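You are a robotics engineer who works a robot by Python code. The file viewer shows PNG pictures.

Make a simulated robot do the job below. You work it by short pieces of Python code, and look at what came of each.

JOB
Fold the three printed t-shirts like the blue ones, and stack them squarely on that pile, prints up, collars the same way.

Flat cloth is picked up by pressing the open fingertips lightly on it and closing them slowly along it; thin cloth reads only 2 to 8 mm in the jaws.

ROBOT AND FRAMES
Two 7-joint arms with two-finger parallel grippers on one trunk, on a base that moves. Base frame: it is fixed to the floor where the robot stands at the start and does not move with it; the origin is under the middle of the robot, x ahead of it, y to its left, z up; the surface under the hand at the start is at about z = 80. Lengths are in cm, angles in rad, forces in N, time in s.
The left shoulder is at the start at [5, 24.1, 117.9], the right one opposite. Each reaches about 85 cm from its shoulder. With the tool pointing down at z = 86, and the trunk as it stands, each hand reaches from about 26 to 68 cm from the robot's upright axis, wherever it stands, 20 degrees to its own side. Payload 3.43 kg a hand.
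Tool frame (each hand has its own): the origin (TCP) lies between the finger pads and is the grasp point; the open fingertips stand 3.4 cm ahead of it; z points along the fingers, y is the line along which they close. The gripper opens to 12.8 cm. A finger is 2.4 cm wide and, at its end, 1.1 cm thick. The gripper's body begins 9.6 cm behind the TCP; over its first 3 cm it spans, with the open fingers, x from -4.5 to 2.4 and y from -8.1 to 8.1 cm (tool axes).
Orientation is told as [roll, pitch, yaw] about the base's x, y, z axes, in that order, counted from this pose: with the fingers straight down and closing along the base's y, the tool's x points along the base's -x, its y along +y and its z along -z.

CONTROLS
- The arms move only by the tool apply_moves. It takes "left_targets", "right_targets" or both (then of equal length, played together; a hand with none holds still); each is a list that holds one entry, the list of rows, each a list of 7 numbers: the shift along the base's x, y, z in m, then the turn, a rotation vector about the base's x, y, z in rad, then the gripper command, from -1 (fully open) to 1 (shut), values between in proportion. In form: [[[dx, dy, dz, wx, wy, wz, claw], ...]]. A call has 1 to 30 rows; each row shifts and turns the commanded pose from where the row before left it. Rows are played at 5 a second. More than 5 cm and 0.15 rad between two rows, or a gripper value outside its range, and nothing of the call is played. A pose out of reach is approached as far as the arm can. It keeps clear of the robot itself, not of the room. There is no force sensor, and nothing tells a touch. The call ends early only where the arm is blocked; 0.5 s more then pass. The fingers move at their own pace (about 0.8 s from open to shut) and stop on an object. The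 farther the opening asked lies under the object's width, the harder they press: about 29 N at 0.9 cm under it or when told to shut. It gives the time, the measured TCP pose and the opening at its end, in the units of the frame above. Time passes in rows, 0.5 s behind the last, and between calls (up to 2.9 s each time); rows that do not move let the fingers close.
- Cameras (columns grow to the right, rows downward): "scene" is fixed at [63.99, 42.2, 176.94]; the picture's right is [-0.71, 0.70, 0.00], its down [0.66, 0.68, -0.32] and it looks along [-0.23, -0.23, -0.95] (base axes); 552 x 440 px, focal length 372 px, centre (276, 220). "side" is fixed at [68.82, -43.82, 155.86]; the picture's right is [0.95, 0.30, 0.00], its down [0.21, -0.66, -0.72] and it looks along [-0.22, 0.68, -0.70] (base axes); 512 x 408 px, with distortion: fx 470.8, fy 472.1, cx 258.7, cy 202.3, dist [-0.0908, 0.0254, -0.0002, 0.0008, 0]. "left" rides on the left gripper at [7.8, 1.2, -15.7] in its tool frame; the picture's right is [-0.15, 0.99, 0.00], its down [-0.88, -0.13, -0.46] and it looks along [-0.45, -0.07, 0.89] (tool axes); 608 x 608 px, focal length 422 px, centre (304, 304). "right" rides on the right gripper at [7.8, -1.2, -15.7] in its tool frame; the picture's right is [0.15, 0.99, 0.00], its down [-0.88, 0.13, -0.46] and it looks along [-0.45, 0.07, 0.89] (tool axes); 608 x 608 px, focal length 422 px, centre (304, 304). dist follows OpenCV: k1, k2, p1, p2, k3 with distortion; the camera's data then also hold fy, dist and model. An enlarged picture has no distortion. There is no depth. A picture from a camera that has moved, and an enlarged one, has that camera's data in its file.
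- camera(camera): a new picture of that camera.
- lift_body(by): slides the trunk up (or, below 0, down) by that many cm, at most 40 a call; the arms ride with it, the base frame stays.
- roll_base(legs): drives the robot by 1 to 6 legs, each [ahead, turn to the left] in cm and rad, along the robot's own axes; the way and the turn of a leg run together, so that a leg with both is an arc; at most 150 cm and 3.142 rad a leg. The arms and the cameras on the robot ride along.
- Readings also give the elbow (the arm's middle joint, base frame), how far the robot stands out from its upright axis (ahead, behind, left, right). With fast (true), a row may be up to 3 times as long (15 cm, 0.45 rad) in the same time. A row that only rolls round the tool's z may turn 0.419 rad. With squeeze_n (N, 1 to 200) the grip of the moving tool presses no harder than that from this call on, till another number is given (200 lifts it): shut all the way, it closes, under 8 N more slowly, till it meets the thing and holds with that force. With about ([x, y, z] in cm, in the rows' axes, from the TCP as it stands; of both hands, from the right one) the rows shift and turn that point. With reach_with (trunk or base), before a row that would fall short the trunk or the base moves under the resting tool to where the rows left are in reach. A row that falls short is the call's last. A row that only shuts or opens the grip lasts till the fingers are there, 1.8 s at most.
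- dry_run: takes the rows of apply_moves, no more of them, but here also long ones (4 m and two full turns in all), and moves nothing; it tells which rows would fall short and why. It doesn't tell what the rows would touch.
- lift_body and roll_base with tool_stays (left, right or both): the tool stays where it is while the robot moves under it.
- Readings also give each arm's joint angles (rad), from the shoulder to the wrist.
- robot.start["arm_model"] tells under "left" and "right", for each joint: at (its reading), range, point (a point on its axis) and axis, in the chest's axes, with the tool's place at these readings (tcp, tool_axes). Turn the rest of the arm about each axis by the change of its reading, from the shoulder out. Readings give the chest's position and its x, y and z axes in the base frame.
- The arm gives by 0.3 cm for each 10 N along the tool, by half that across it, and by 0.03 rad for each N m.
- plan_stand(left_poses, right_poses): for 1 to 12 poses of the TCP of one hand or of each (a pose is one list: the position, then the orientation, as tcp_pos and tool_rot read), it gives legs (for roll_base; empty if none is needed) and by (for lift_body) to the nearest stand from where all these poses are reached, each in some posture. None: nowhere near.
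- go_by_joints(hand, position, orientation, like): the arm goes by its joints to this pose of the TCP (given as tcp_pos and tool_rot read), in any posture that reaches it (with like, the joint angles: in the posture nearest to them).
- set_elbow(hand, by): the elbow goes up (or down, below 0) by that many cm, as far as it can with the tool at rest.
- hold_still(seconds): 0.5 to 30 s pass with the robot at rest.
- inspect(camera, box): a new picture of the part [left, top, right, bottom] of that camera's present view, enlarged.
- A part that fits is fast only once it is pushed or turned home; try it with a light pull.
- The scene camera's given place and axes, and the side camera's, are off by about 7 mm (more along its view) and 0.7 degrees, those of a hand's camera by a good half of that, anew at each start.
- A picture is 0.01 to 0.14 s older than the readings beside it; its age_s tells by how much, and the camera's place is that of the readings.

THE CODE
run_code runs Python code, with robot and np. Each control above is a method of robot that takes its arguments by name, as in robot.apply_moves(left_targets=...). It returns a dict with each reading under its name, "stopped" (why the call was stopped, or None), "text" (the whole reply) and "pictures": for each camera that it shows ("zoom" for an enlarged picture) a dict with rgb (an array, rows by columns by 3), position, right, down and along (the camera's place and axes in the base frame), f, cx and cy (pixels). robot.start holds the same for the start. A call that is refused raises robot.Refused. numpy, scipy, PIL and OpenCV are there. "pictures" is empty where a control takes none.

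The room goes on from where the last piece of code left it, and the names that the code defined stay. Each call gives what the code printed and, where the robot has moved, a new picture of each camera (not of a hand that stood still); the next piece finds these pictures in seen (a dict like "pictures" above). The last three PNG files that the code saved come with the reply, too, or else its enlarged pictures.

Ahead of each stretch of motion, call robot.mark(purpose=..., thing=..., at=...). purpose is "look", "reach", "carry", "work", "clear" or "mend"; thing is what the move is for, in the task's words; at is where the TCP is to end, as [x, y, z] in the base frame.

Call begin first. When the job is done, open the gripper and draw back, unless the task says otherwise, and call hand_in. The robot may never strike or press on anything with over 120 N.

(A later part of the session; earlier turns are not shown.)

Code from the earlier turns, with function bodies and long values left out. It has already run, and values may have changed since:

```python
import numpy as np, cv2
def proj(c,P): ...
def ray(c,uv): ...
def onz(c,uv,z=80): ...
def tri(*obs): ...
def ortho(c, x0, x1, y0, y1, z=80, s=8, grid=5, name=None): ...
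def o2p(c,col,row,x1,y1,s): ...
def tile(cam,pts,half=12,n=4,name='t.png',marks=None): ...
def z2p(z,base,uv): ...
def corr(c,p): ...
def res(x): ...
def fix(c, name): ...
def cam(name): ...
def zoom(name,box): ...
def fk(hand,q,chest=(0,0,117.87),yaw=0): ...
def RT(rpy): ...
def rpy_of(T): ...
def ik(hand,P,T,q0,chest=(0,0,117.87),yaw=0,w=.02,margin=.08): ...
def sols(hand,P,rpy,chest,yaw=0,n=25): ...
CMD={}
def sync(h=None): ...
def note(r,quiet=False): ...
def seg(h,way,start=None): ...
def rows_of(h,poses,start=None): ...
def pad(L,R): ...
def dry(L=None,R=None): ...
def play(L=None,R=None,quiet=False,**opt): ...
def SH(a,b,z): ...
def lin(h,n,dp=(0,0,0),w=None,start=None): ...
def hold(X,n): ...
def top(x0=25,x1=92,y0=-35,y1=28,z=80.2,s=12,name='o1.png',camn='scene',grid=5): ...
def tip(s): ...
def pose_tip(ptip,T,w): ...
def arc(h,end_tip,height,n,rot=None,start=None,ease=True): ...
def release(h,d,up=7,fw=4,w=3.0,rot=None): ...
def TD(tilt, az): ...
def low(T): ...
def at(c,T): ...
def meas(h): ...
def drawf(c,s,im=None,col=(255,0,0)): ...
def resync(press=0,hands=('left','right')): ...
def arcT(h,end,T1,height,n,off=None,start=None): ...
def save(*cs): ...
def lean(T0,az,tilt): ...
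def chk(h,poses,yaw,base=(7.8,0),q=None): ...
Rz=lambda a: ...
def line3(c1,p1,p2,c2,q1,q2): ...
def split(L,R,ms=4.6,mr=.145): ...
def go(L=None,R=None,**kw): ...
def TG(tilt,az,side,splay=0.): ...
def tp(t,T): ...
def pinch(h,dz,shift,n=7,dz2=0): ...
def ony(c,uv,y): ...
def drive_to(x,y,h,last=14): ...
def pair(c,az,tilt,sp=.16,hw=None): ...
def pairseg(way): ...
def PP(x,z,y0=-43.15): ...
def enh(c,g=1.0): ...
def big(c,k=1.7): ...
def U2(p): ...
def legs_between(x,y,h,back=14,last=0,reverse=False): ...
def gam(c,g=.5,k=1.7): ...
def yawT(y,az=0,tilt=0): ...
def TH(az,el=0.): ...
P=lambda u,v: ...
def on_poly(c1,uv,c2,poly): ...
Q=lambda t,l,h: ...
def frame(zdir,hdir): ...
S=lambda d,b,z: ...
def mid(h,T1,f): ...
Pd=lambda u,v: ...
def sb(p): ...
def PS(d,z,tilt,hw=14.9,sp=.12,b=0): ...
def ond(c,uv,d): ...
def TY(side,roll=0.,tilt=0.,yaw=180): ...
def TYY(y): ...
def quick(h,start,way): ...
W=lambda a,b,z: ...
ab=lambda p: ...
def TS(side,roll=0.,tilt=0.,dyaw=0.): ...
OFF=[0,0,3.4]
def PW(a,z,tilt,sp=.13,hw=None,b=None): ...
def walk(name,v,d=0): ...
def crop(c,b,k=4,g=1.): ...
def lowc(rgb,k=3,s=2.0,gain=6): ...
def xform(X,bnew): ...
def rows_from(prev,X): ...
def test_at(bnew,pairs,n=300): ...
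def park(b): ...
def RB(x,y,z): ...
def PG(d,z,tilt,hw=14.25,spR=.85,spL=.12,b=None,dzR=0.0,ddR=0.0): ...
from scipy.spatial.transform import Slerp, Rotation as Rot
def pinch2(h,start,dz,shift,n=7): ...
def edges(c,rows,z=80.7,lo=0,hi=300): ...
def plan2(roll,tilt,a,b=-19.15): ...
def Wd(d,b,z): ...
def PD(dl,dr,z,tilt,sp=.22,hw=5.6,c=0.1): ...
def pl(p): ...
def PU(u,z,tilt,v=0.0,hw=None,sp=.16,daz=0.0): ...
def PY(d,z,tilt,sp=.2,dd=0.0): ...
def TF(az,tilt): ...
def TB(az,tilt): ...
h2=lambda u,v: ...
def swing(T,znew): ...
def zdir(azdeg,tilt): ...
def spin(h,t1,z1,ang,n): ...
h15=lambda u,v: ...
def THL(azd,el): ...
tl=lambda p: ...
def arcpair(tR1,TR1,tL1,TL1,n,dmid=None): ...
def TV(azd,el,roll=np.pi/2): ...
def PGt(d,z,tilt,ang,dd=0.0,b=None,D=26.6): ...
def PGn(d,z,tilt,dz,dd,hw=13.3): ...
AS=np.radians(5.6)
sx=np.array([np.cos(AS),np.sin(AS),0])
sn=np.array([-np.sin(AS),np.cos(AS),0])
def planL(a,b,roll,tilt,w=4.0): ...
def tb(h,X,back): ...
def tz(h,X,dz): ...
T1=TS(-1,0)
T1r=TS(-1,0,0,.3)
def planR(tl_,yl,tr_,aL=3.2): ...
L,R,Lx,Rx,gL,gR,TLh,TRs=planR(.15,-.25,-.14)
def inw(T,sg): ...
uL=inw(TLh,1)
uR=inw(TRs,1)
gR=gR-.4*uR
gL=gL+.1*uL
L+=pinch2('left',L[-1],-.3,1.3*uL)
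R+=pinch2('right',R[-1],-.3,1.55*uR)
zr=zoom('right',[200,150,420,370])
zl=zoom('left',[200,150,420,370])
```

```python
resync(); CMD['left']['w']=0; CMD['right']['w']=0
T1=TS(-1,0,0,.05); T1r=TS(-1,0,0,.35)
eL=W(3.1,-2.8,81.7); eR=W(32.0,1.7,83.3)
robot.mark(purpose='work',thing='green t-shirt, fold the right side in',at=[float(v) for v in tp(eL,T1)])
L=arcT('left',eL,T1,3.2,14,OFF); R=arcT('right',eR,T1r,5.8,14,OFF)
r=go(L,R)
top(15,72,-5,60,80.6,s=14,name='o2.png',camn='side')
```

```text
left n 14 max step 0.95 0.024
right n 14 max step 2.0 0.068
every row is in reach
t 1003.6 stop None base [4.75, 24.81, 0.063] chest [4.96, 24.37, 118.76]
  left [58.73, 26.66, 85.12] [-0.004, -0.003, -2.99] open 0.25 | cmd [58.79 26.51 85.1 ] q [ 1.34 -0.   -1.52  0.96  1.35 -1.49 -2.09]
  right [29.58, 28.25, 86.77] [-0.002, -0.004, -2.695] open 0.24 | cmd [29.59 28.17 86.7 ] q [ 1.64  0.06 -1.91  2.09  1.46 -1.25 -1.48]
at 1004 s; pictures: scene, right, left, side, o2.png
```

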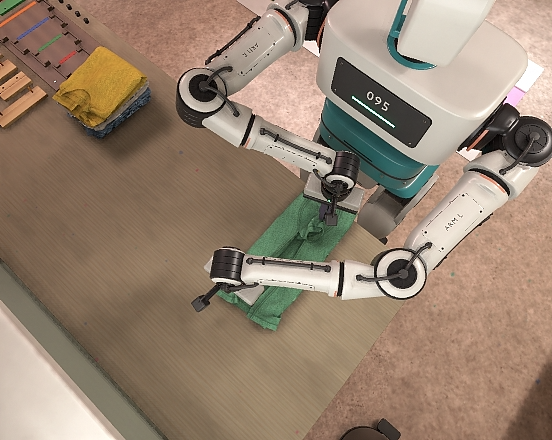

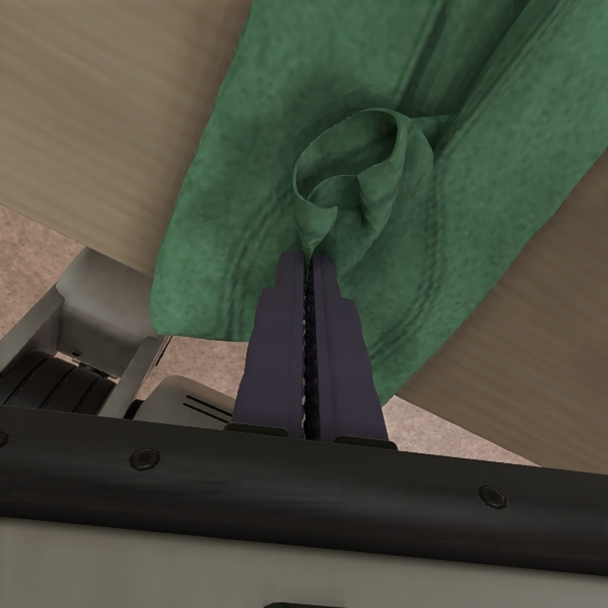

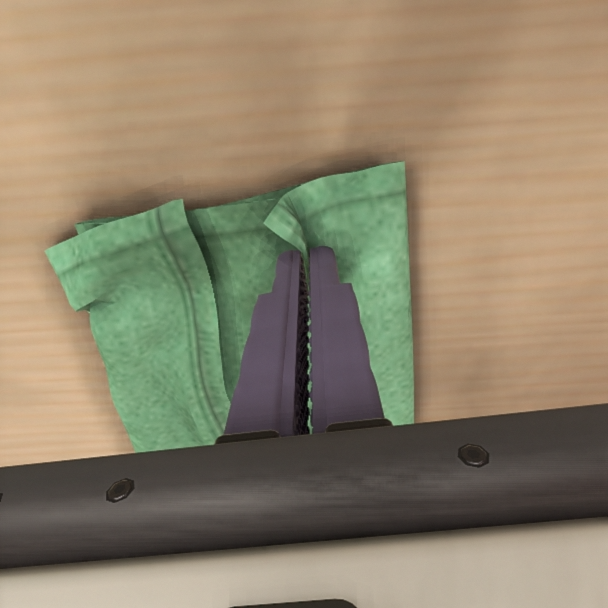

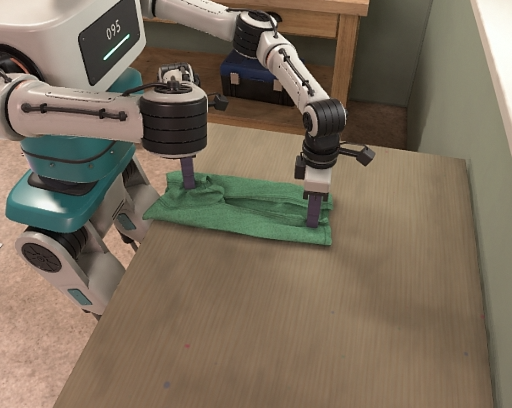

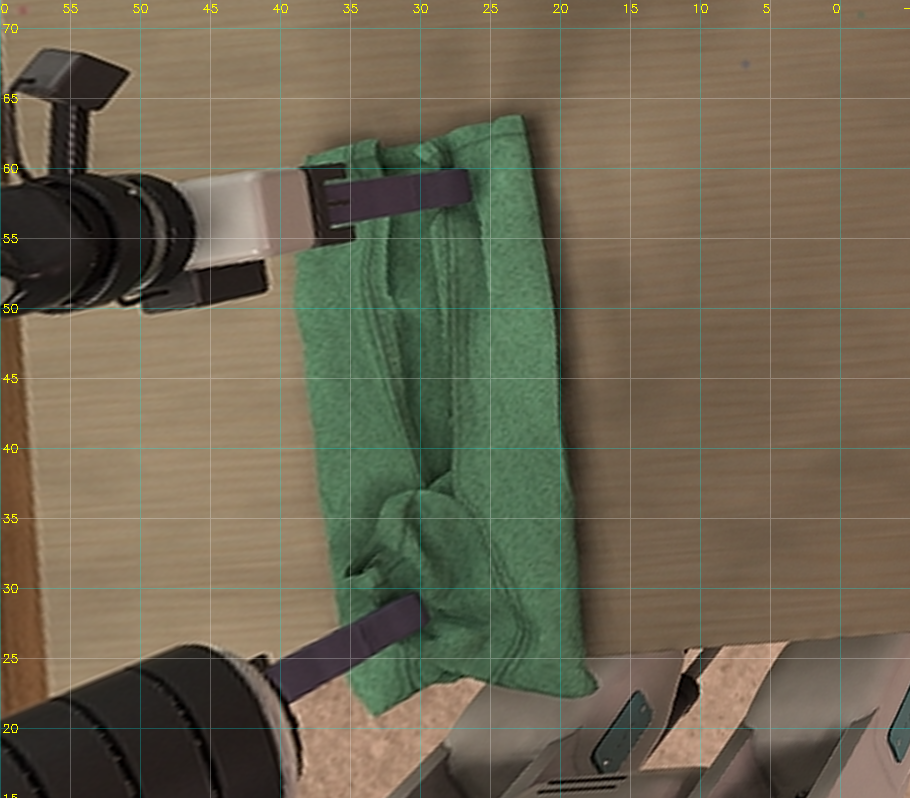

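```python
cl=cam('left'); cr=cam('right')
print('left edge',[ab(onz(cl,uv,80.7)) for uv in [(46,250),(75,308),(90,315),(105,375),(135,452),(76,224)]],[ab(onz(cr,uv,80.7)) for uv in [(252,3),(215,110),(170,220),(150,295),(160,334)]])
print('right edge',[ab(onz(cl,uv,80.7)) for uv in [(405,163),(408,250),(413,330),(413,420)]],[ab(onz(cr,uv,80.7)) for uv in [(605,150),(530,240),(460,325),(390,398)]])
print('hem',[ab(onz(cl,uv,80.7)) for uv in [(76,224),(183,200),(200,208),(290,187),(330,175),(405,163)]])
zr=zoom('right',[230,60,490,320]); save(gam(zr,.7,1.5))
```

```text
left edge [array([ 1. , 10.2, 80.7]), array([ 4.3,  9.9, 80.7]), array([ 4.8,  9.2, 80.7]), array([ 8.7,  9.7, 80.7]), array([14.8,  9.6, 80.7]), array([-0.1,  8.3, 80.7])] [array([23.2,  9.1, 80.7]), array([27.6,  8.9, 80.7]), array([33.4,  8.9, 80.7]), array([38. ,  8.3, 80.7]), array([40.1,  7. , 80.7])]
right edge [array([-1.5, -7.3, 80.7]), array([ 2.6, -7.5, 80.7]), array([ 7.2, -7.8, 80.7]), array([13.6, -8. , 80.7])] [array([20.3, -8. , 80.7]), array([25.4, -8. , 80.7]), array([31.2, -8. , 80.7]), array([37.6, -7.5, 80.7])]
hem [array([-0.1,  8.3, 80.7]), array([-0.8,  2.9, 80.7]), array([-0.3,  2.2, 80.7]), array([-0.9, -2.1, 80.7]), array([-1.3, -3.9, 80.7]), array([-1.5, -7.3, 80.7])]
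at 1004 s; pictures: p0.png
```

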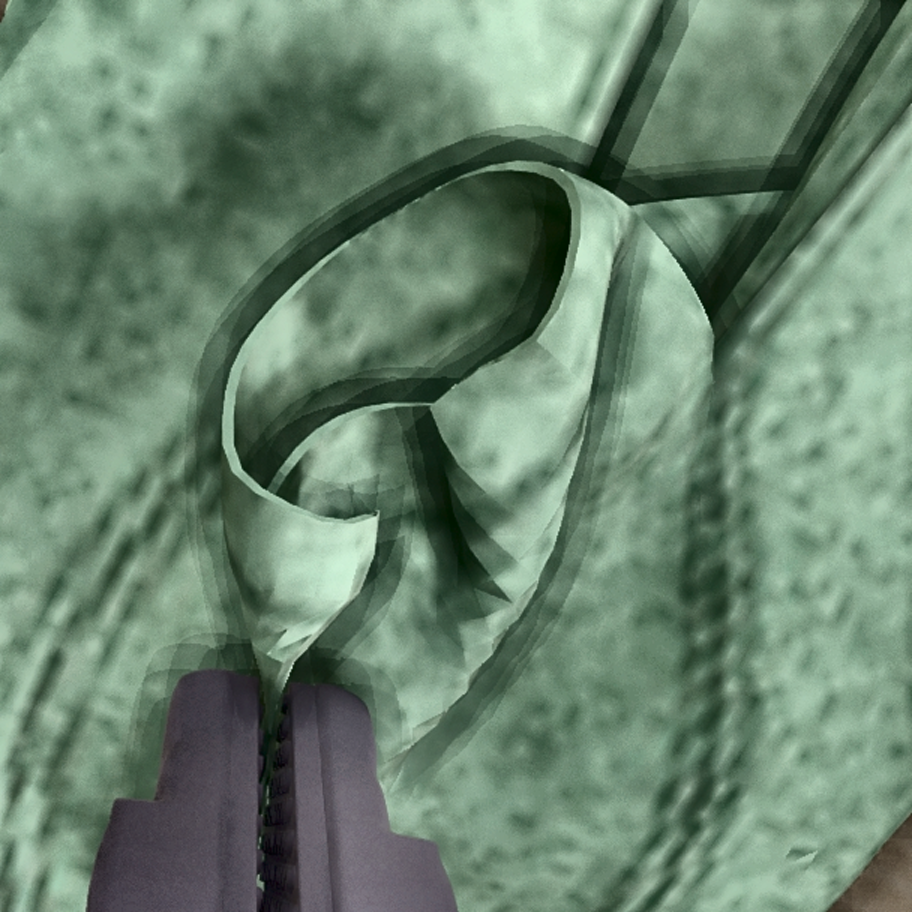

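```python
robot.mark(purpose='clear',thing='green t-shirt, right flap',at=[float(v) for v in tp(W(3,3,86),T1)])
T1b=TS(-1,0,0,.62)
L=seg('left',[(3,tp(W(3.1,-2.8,81.8),T1),T1,2.8),(3,tp(W(2.8,-.2,81.6),T1),T1,3.0),(3,tp(W(2.6,2.6,81.9),T1),T1,3.0),(3,tp(W(2.6,3.2,87),T1),T1,3.4)])
R=seg('right',[(3,tp(W(31.6,1.4,83.0),T1b),T1b,4.6),(3,tp(W(29.6,4.2,82.6),T1b),T1b,4.6),(3,tp(W(28.8,9.0,82.4),T1b),T1b,4.6),(3,tp(W(28,10,88),T1b),T1b,4.0)])
if dry(*split(L,R)):
    r=go(L,R)
    top(15,72,-5,60,80.6,s=14,name='o2.png',camn='side'); zr=zoom('right',[200,40,600,440]); save(gam(zr,.7,1.5))
```

```text
left n 12 max step 2.39 0.0
right n 12 max step 2.73 0.09
every row is in reach
left n 12 max step 2.39 0.0
right n 12 max step 2.73 0.09
every row is in reach
t 1007.0 stop None base [4.75, 24.81, 0.063] chest [5.06, 24.29, 118.79]
  left [58.69, 32.63, 90.28] [-0.002, 0.002, -2.993] open 3.36 | cmd [58.7  32.53 90.4 ] q [ 1.43  0.2  -1.49  1.17  1.42 -1.56 -2.09]
  right [32.66, 36.83, 91.45] [0.0, -0.006, -2.425] open 4.01 | cmd [32.76 36.82 91.4 ] q [ 1.67 -0.14 -1.76  1.75  1.64 -1.35 -1.92]
at 1007 s; pictures: scene, right, left, side, o2.png, p0.png
```

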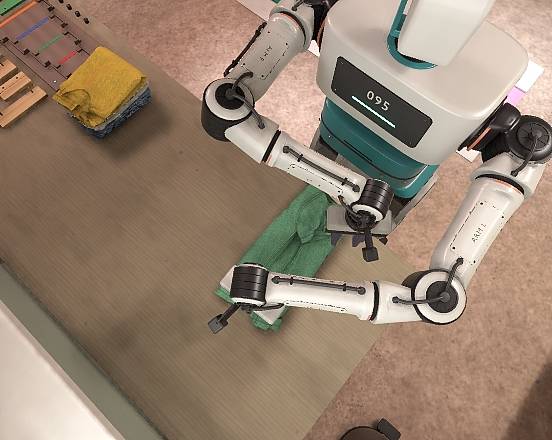

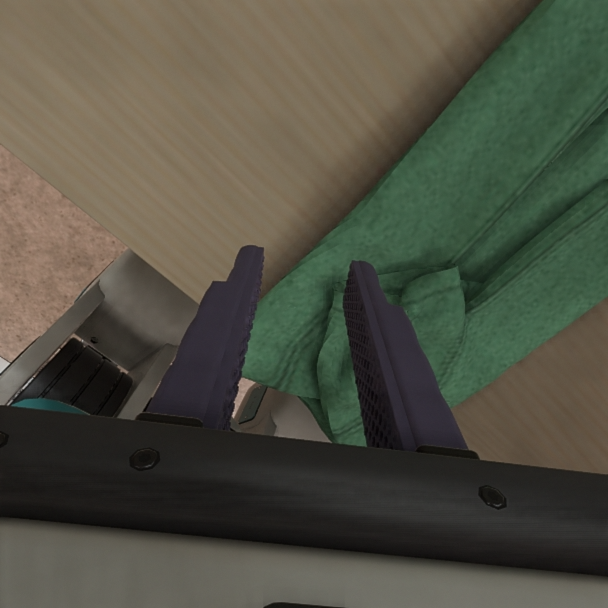

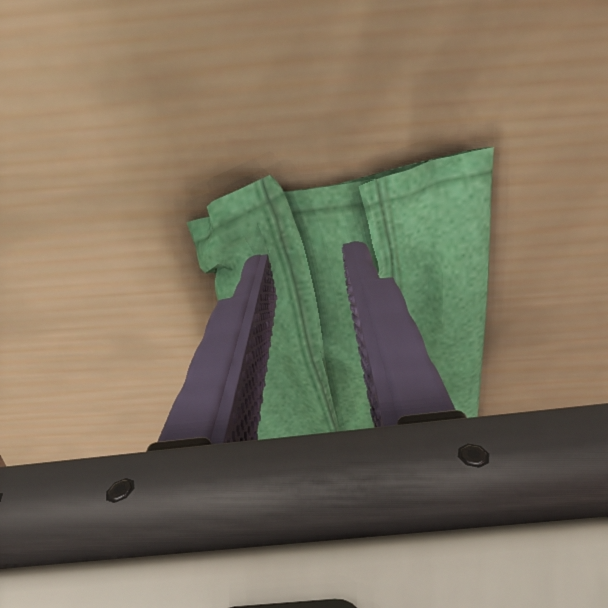

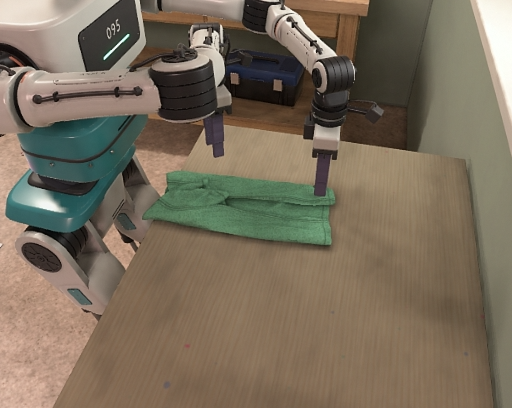

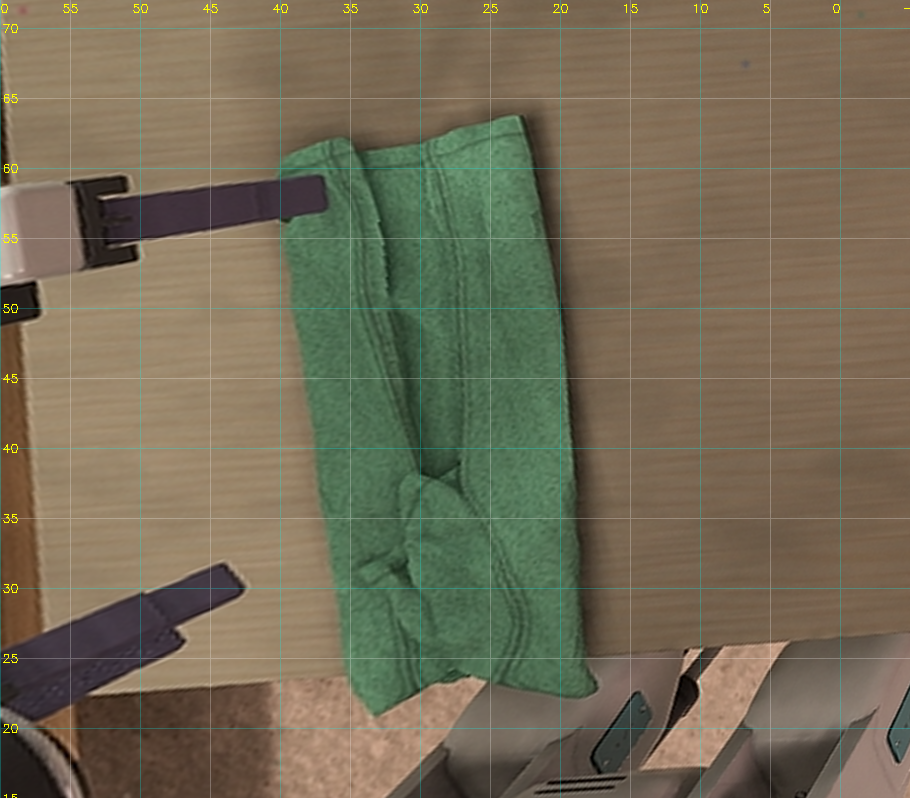

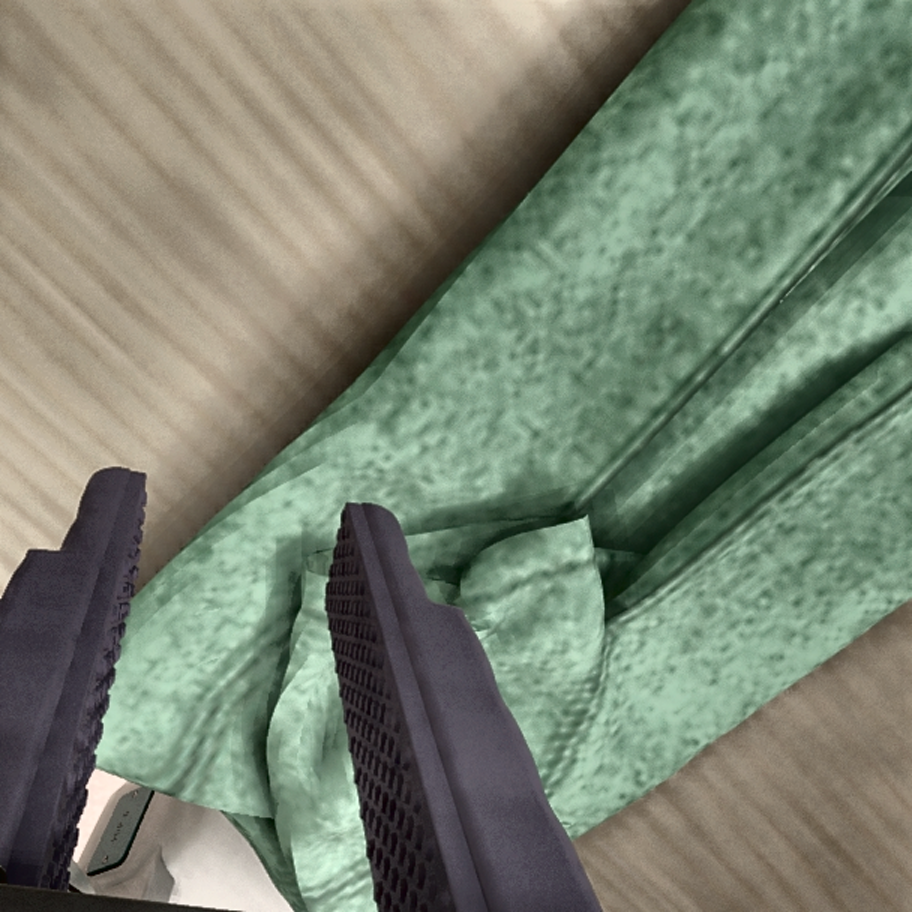

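```python
cl=cam('left')
print('hem',[ab(onz(cl,uv,z)) for uv,z in [((188,221),81),((207,208),81.5),((240,190),81.3),((270,177),81.2),((290,192),80.6),((355,181),80.6),((400,173),81),((440,160),81),((493,148),80.8)]])
zl=zoom('left',[170,120,510,320]); save(gam(zl,.8,1.8))
resync(); BC=1.0; HW=6.1
TLh=TG(-.15,AS,1,.08); TRh=TG(-.15,AS,-1,.08)
gL=W(-0.1+1.35,BC+HW-.2,80.35); gR=W(-1.25+1.3,BC-HW,80.35)
Tm=Slerp([0,1],Rot.from_matrix([CMD['right']['T'],TRh]))(.55).as_matrix()
L=seg('left',[(12,tp(gL+[0,0,4.5]+sn*1.5,TLh),TLh,3.9),(6,tp(gL+[0,0,3],TLh),TLh,3.9)])
R=seg('right',[(9,tp(W(20,-9,90),Tm),Tm,3.9),(7,tp(gR+[0,0,4.5]-sn*1.5,TRh),TRh,3.9),(2,tp(gR+[0,0,3],TRh),TRh,3.9)])
L2=seg('left',[(2,tp(gL-[0,0,.3],TLh),TLh,3.9)],start=L[-1]); R2=seg('right',[(2,tp(gR-[0,0,.3],TRh),TRh,3.9)],start=R[-1])
print(dry(*split(L+L2,R+R2)))
```

```text
hem [array([ 1.1, 10.4, 81. ]), array([ 0.3,  9. , 81.5]), array([-0.5,  7. , 81.3]), array([-1. ,  5.2, 81.2]), array([ 0. ,  4.2, 80.6]), array([-0.2,  0.4, 80.6]), array([-0.5, -2.1, 81. ]), array([-1. , -4.3, 81. ]), array([-1.3, -7.2, 80.8])]
left n 20 max step 1.65 0.128
right n 20 max step 3.98 0.141
every row is in reach
True
at 1007 s; pictures: scene, side, p0.png
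```

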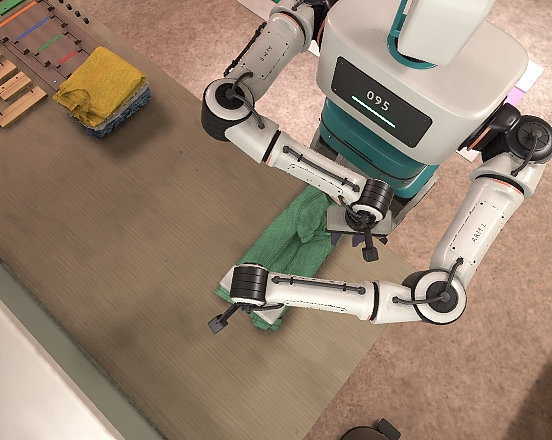

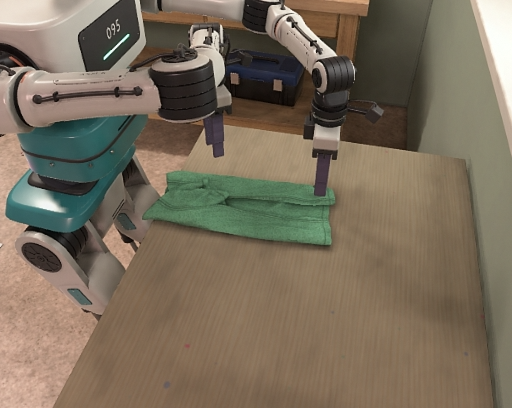

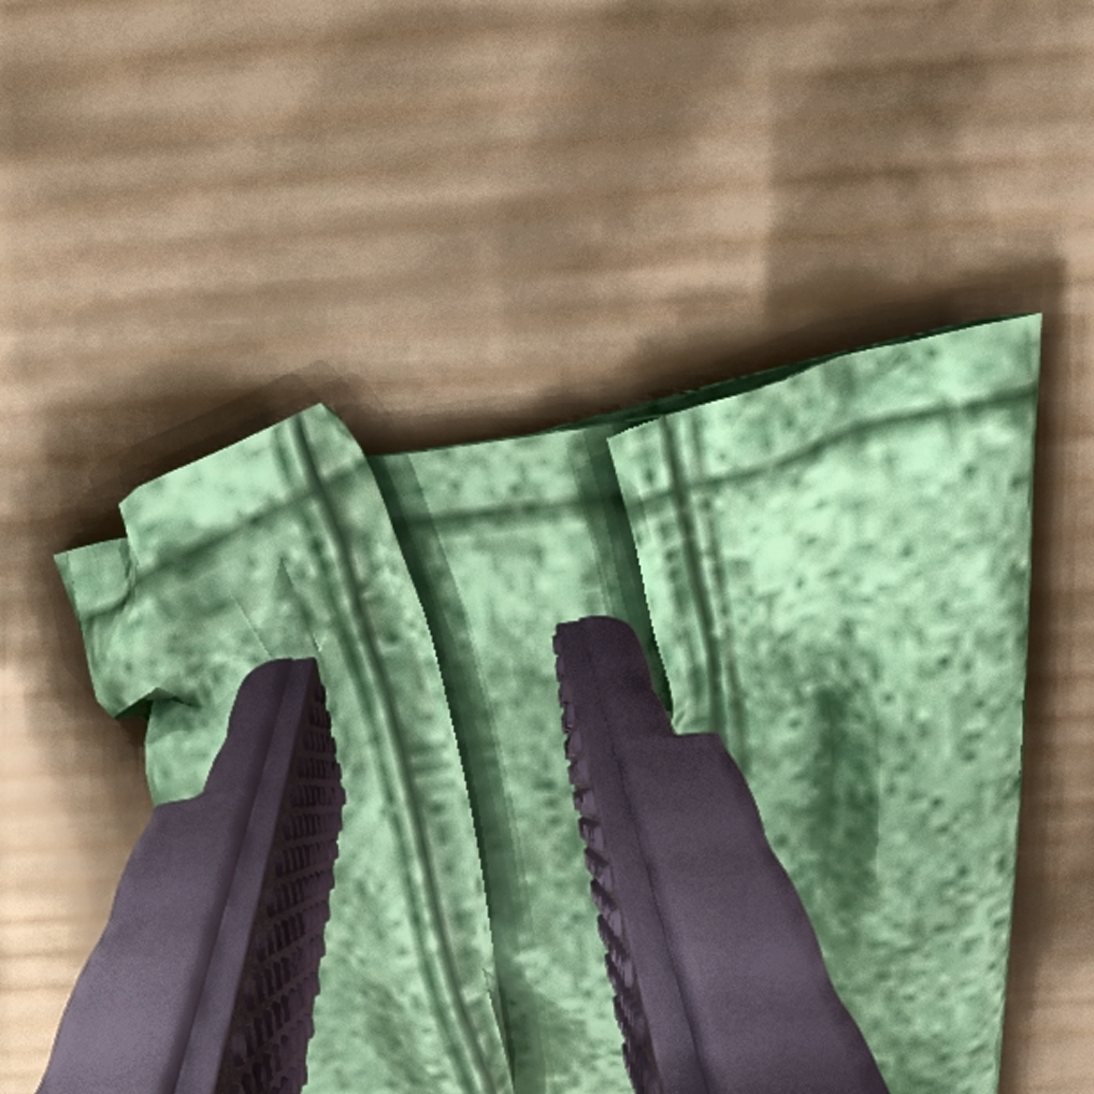

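```python
gL=W(1.0,BC+HW-.2,80.35); gR=W(0.25,BC-HW,80.35); wL,wR=4.6,4.2
robot.mark(purpose='reach',thing='green t-shirt, hem',at=[float(v) for v in tp(gL,TLh)])
L=seg('left',[(12,tp(gL+[0,0,5]+sn*1.0,TLh),TLh,wL),(6,tp(gL+[0,0,3.5],TLh),TLh,wL)])
R=seg('right',[(9,tp(W(20,-9,90),Tm),Tm,wR),(7,tp(gR+[0,0,5]-sn*1.5,TRh),TRh,wR),(2,tp(gR+[0,0,3.5],TRh),TRh,wR)])
r=go(L,R)
zr=zoom('right',[180,130,440,390]); zl=zoom('left',[180,130,440,390])
save(np.hstack([drawf(zl,dict(p=tp(gL,TLh),T=TLh,w=wL)),drawf(zr,dict(p=tp(gR,TRh),T=TRh,w=wR))]))
```

```text
left n 18 max step 0.81 0.128
right n 18 max step 3.91 0.141
every row is in reach
t 1011.1 stop None base [4.75, 24.81, 0.063] chest [5.0, 24.38, 117.76]
  left [60.39, 36.75, 87.23] [-0.152, -0.082, -1.454] open 4.59 | cmd [60.41 36.69 87.2 ] q [ 1.36  0.2  -1.39  0.9   1.48 -1.61 -0.84]
  right [62.47, 24.32, 87.07] [0.146, -0.076, 1.657] open 4.09 | cmd [62.38 24.28 87.2 ] q [ 1.52 -0.02 -1.84  0.62  1.91 -1.45 -0.99]
at 1011 s; pictures: scene, right, left, side, p0.png
```

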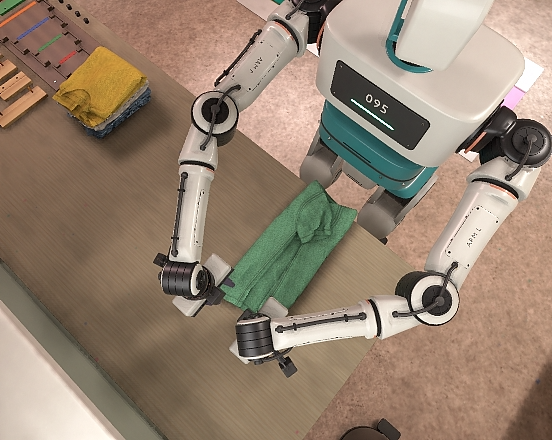

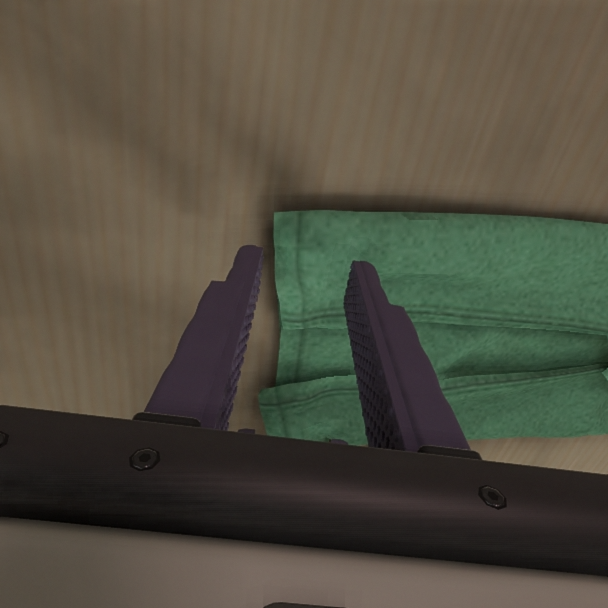

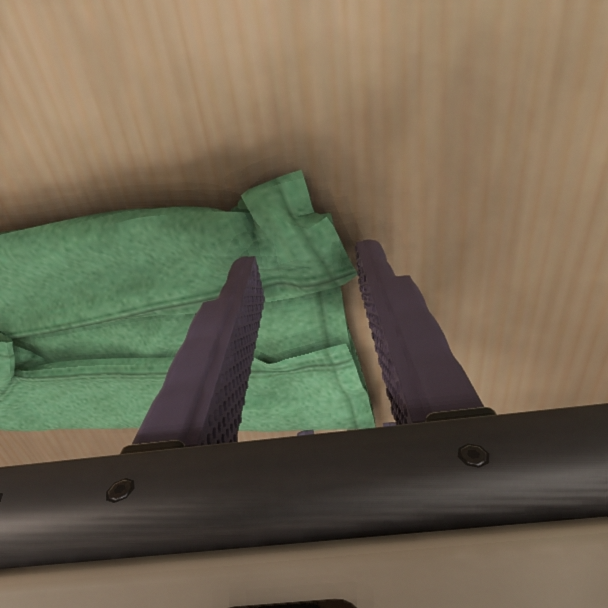

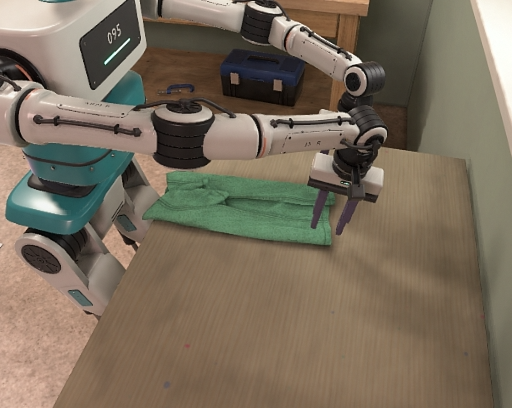

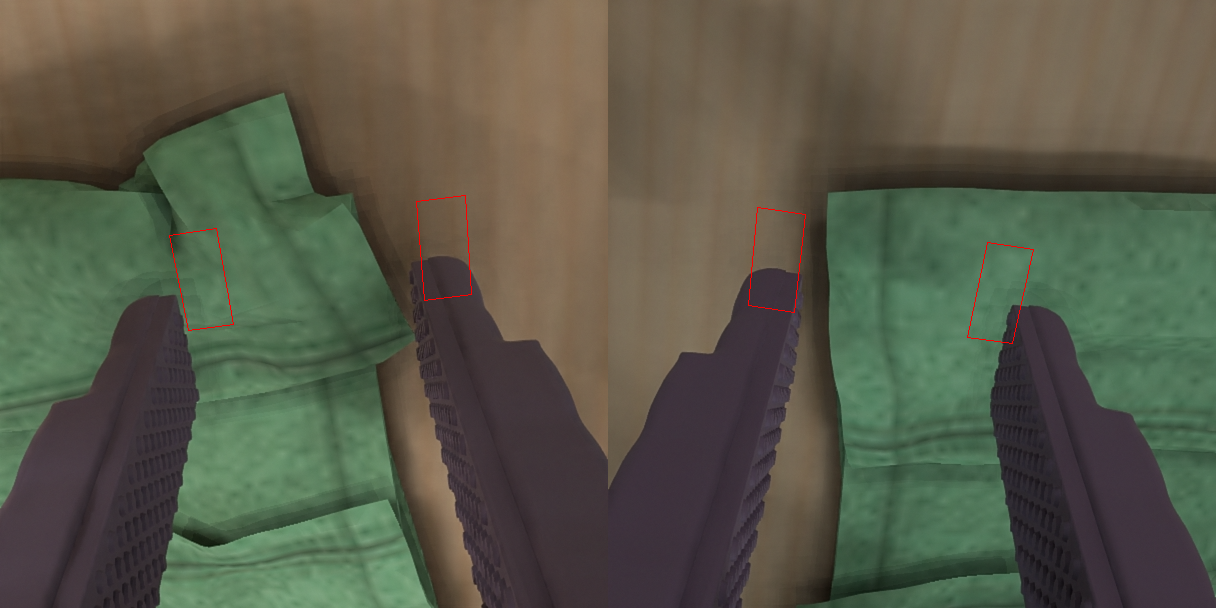

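```python
gL=W(1.1,BC+HW-.2,80.36); gR=W(0.25,BC-HW,80.36)
L=seg('left',[(4,tp(gL,TLh),TLh,wL)]); R=seg('right',[(4,tp(gR,TRh),TRh,wR)])
L+=lin('left',8,dp=-2.05*sx+np.array([0,0,-.3]),w=0,start=L[-1]); L=hold(L,2)
R+=lin('right',8,dp=-1.85*sx+np.array([0,0,-.28]),w=0,start=R[-1]); R=hold(R,2)
r=go(L,R)
print(ab(tip(meas('left'))),ab(tip(meas('right'))))
zr=zoom('right',[220,170,400,350]); zl=zoom('left',[220,150,400,330]); cd=cam('side'); u=proj(cd,tip(meas('right')))
z1=zoom('side',[u[0]-45,u[1]-60,u[0]+45,min(407,u[1]+20)])
save(np.hstack([gam(zl,.8,1.15),gam(zr,.7,1.15)]),gam(z1,.7,1.8))
```

```text
left n 14 max step 0.87 0.0
right n 14 max step 0.87 0.0
every row is in reach
t 1014.0 stop None base [4.75, 24.81, 0.063] chest [5.02, 24.36, 118.09]
  left [58.25, 36.38, 83.82] [-0.151, -0.077, -1.456] open 0.83 | cmd [58.27 36.48 83.41] q [ 1.29  0.24 -1.43  1.01  1.47 -1.54 -0.78]
  right [60.77, 23.96, 83.74] [0.141, -0.081, 1.656] open 0.64 | cmd [60.54 24.1  83.43] q [ 1.47  0.04 -1.84  0.76  1.86 -1.37 -0.92]
[ 3.2  6.8 80.5] [ 1.9 -5.3 80.4]
at 1014 s; pictures: scene, right, left, side, p0.png, p1.png
```

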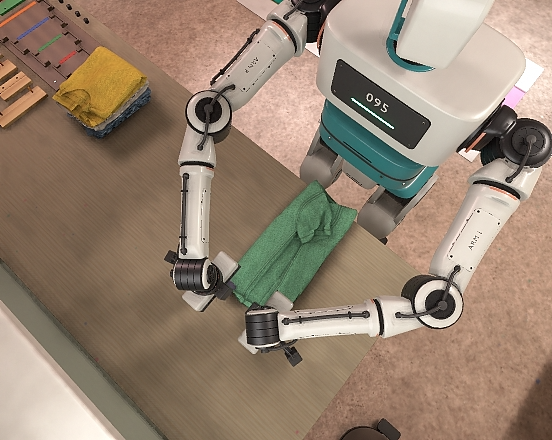

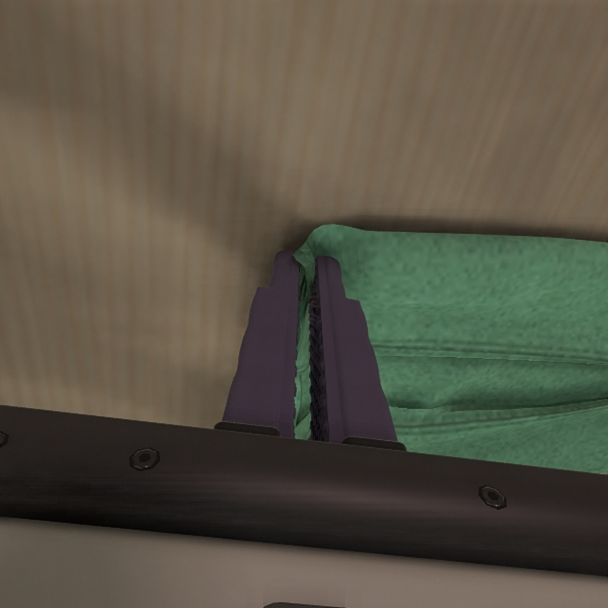

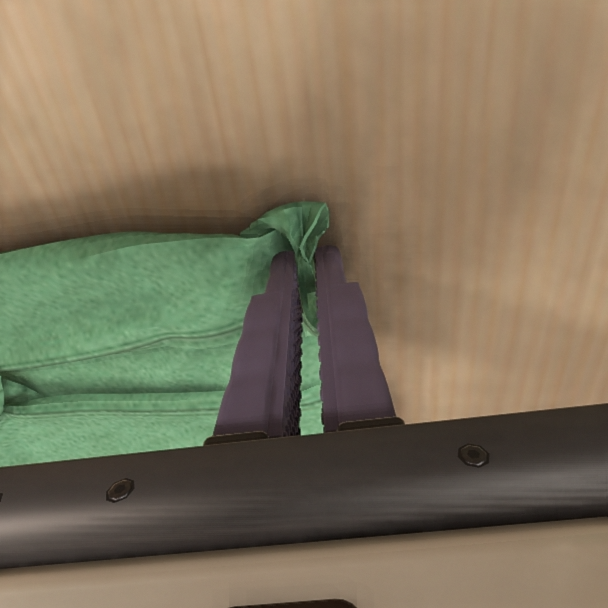

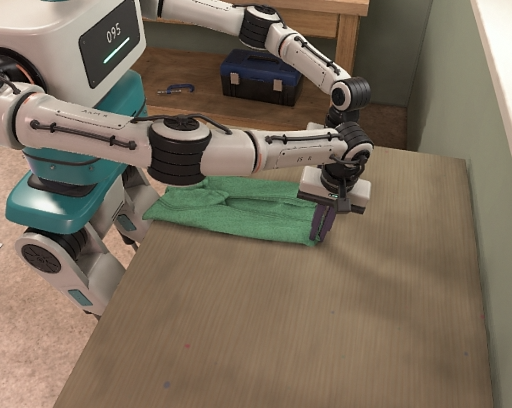

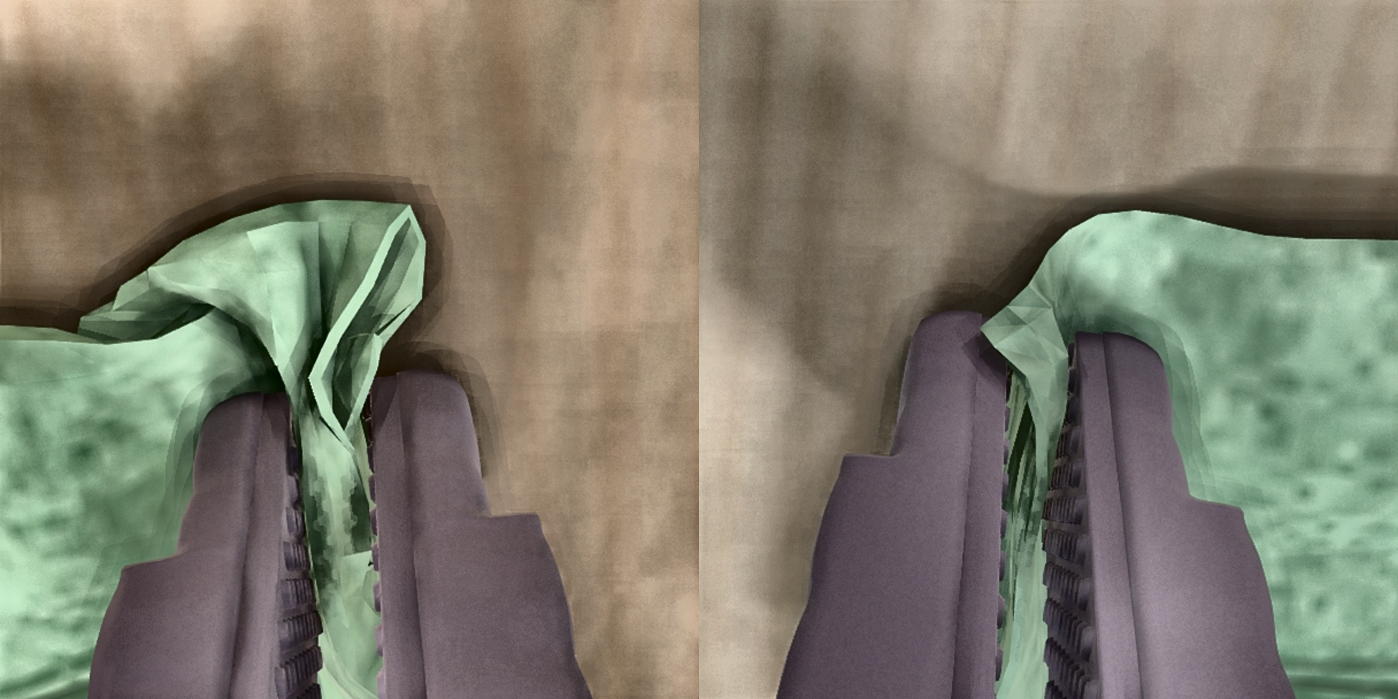

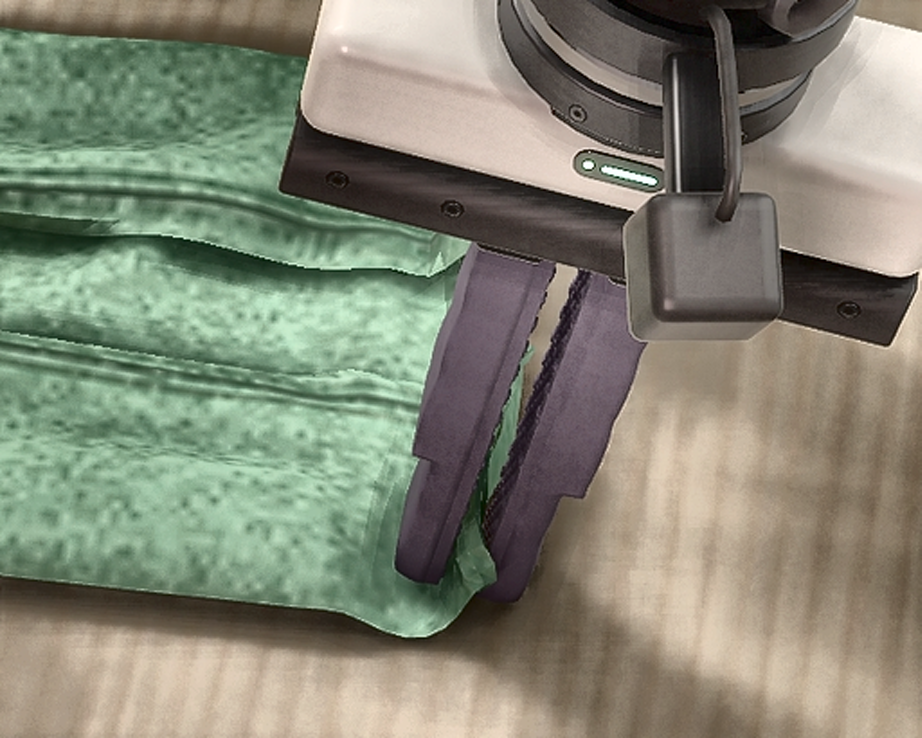

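```python
resync(); CMD['left']['w']=0; CMD['right']['w']=0
BC=0.75; HW=6.05
def PWd(a,z,tilt,da=0.0,sp=.13,b=None,hw=None):
    b=BC if b is None else b; hw=HW if hw is None else hw
    TL=TG(tilt,AS,1,sp); TR=TG(tilt,AS,-1,sp)
    return [(tp(W(a+da/2,b+hw,z),TL),TL),(tp(W(a-da/2,b-hw,z),TR),TR)]
robot.mark(purpose='work',thing='green t-shirt, fold hem to collar',at=[float(v) for v in W(39,BC,83)])
L,R=pairseg([(5,PWd(5.6,84.5,0,1.1,.11),0),(6,PWd(13.2,92,.45,.6),0)])
r=go(L,R)
z1=zoom('side',[190,130,370,280]); cs=cam('scene'); v=proj(cs,W(13,BC,88)); zs=zoom('scene',[v[0]-50,v[1]-40,v[0]+50,v[1]+40]); zl=zoom('left',[200,130,440,370]); zr=zoom('right',[170,130,410,370])
save(gam(z1,.8,1.8),gam(zs,.8,1.7),np.hstack([gam(zl,.8,1.1),gam(zr,.7,1.1)]))
```

```text
left n 11 max step 2.29 0.075
right n 11 max step 2.37 0.075
every row is in reach
t 1017.2 stop None base [4.75, 24.81, 0.063] chest [4.96, 24.31, 118.31]
  left [45.94, 35.44, 94.79] [0.453, -0.122, -1.534] open 0.65 | cmd [46.   35.35 95.04] q [ 1.36  0.65 -1.45  2.27  0.98 -1.55  0.01]
  right [47.79, 22.75, 94.72] [-0.446, -0.116, 1.722] open 0.41 | cmd [47.86 22.48 95.04] q [ 1.92  0.44 -2.    2.17  1.19 -1.1   0.22]
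at 1017 s; pictures: scene, right, left, side, p0.png, p1.png, p2.png
```

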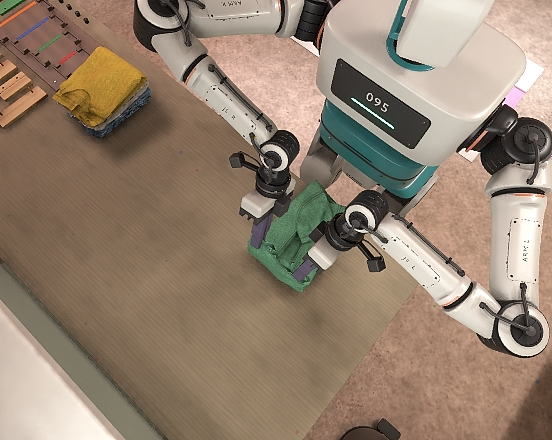

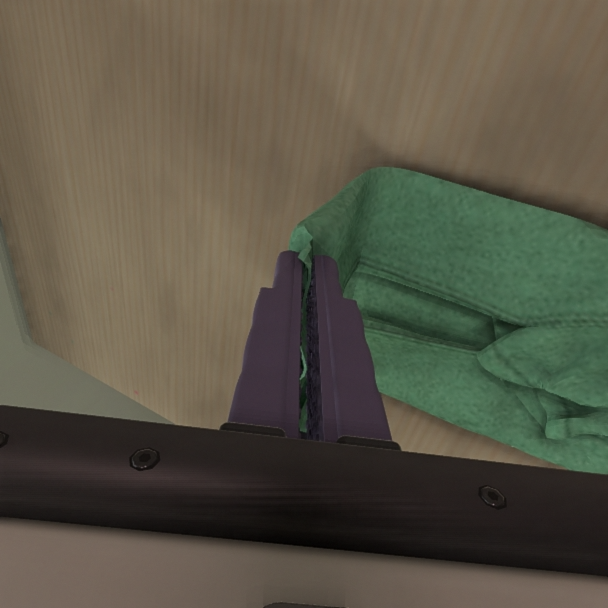

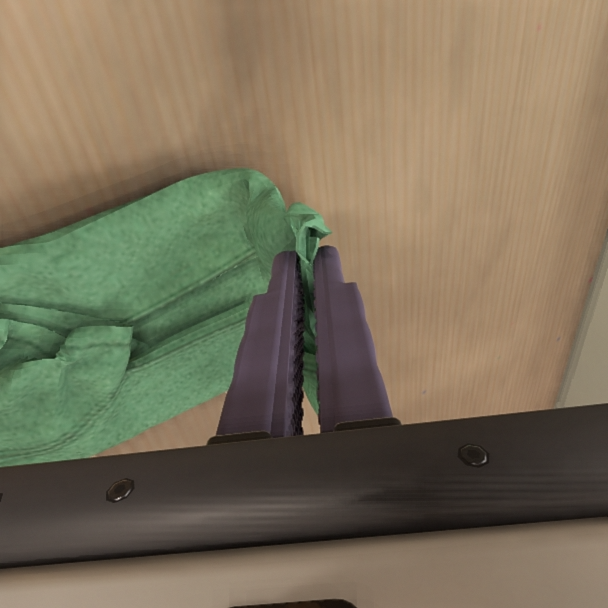

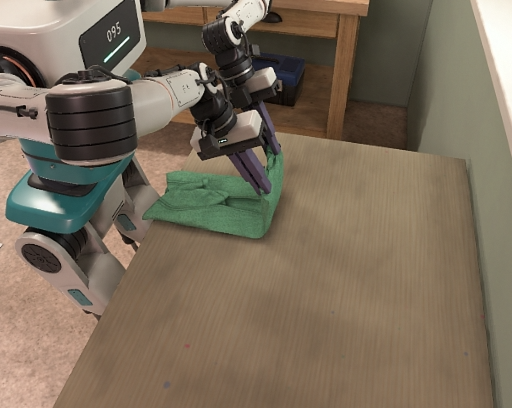

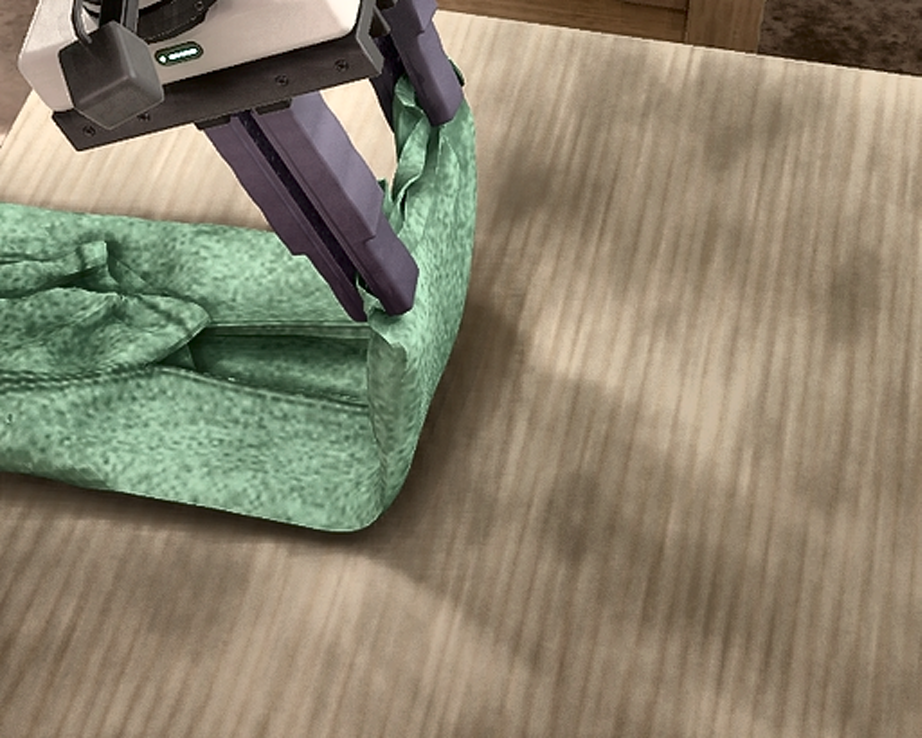

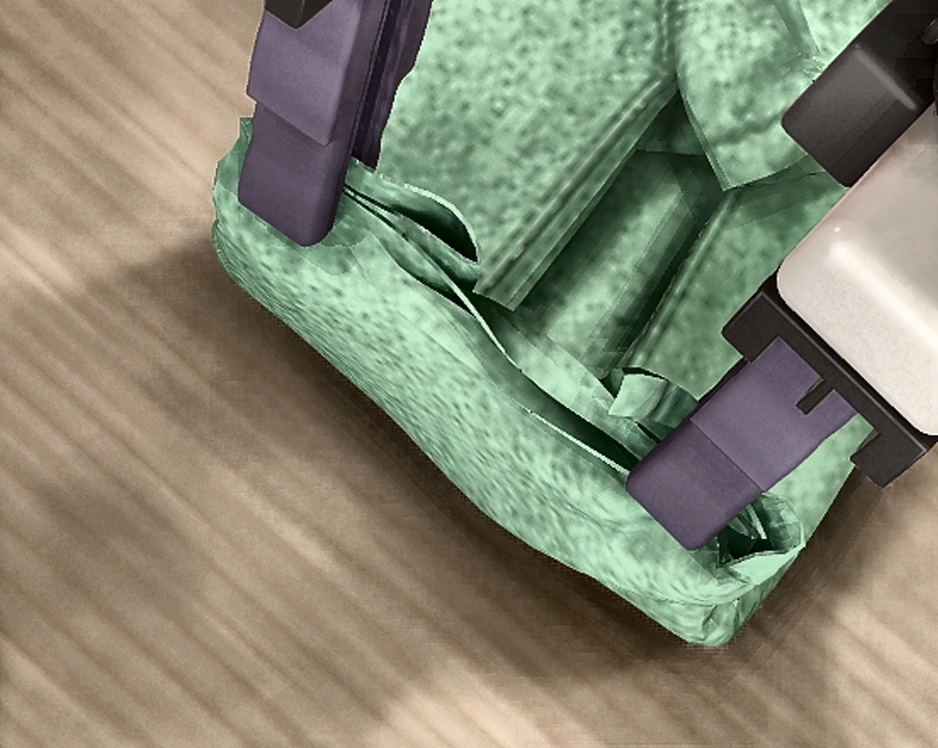

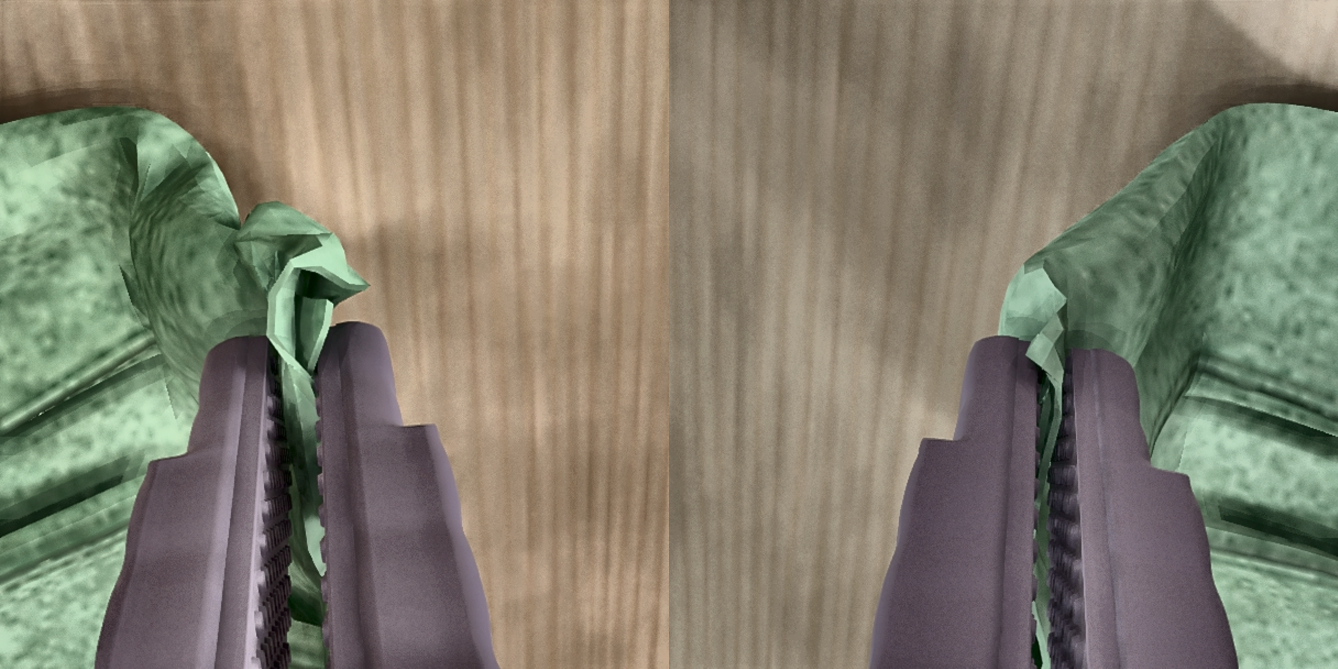

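```python
r=robot.roll_base(legs=[[-13,0]],tool_stays='both'); note(r)
r=robot.roll_base(legs=[[-18.3,0]]); note(r)
resync(); CMD['left']['w']=0; CMD['right']['w']=0
print(ab(tip(CMD['left'])),ab(tip(CMD['right'])))
zd=zoom('side',[110,120,290,265]); cs=cam('scene'); v=proj(cs,W(33,BC,84)); zs=zoom('scene',[v[0]-60,v[1]-48,v[0]+60,v[1]+48])
save(gam(zd,.8,2),gam(zs,.8,2))
```

```text
t 1020.5 stop None base [-8.11, 23.38, 0.07] chest [-7.94, 23.44, 118.02]
  left [45.98, 35.41, 94.75] [0.452, -0.121, -1.534] open 0.65 | cmd [46.   35.35 95.04] q [ 1.38  0.55 -1.41  1.78  1.05 -1.39 -0.34]
  right [47.72, 22.72, 94.64] [-0.443, -0.117, 1.722] open 0.41 | cmd [47.86 22.48 95.04] q [ 1.84  0.38 -1.98  1.68  1.38 -0.98 -0.23]
t 1022.3 stop None base [-26.16, 21.99, 0.065] chest [-26.25, 22.26, 118.1]
  left [27.63, 34.12, 94.7] [0.452, -0.121, -1.535] open 0.65 | cmd [46.   35.35 95.04] q [ 1.38  0.55 -1.41  1.78  1.05 -1.39 -0.34]
  right [29.36, 21.38, 94.76] [-0.444, -0.116, 1.721] open 0.41 | cmd [47.86 22.48 95.04] q [ 1.84  0.38 -1.98  1.68  1.38 -0.98 -0.23]
[31.9  7.4 91.7] [31.4 -4.6 91.7]
at 1022 s; pictures: scene, right, left, side, p0.png, p1.png
```

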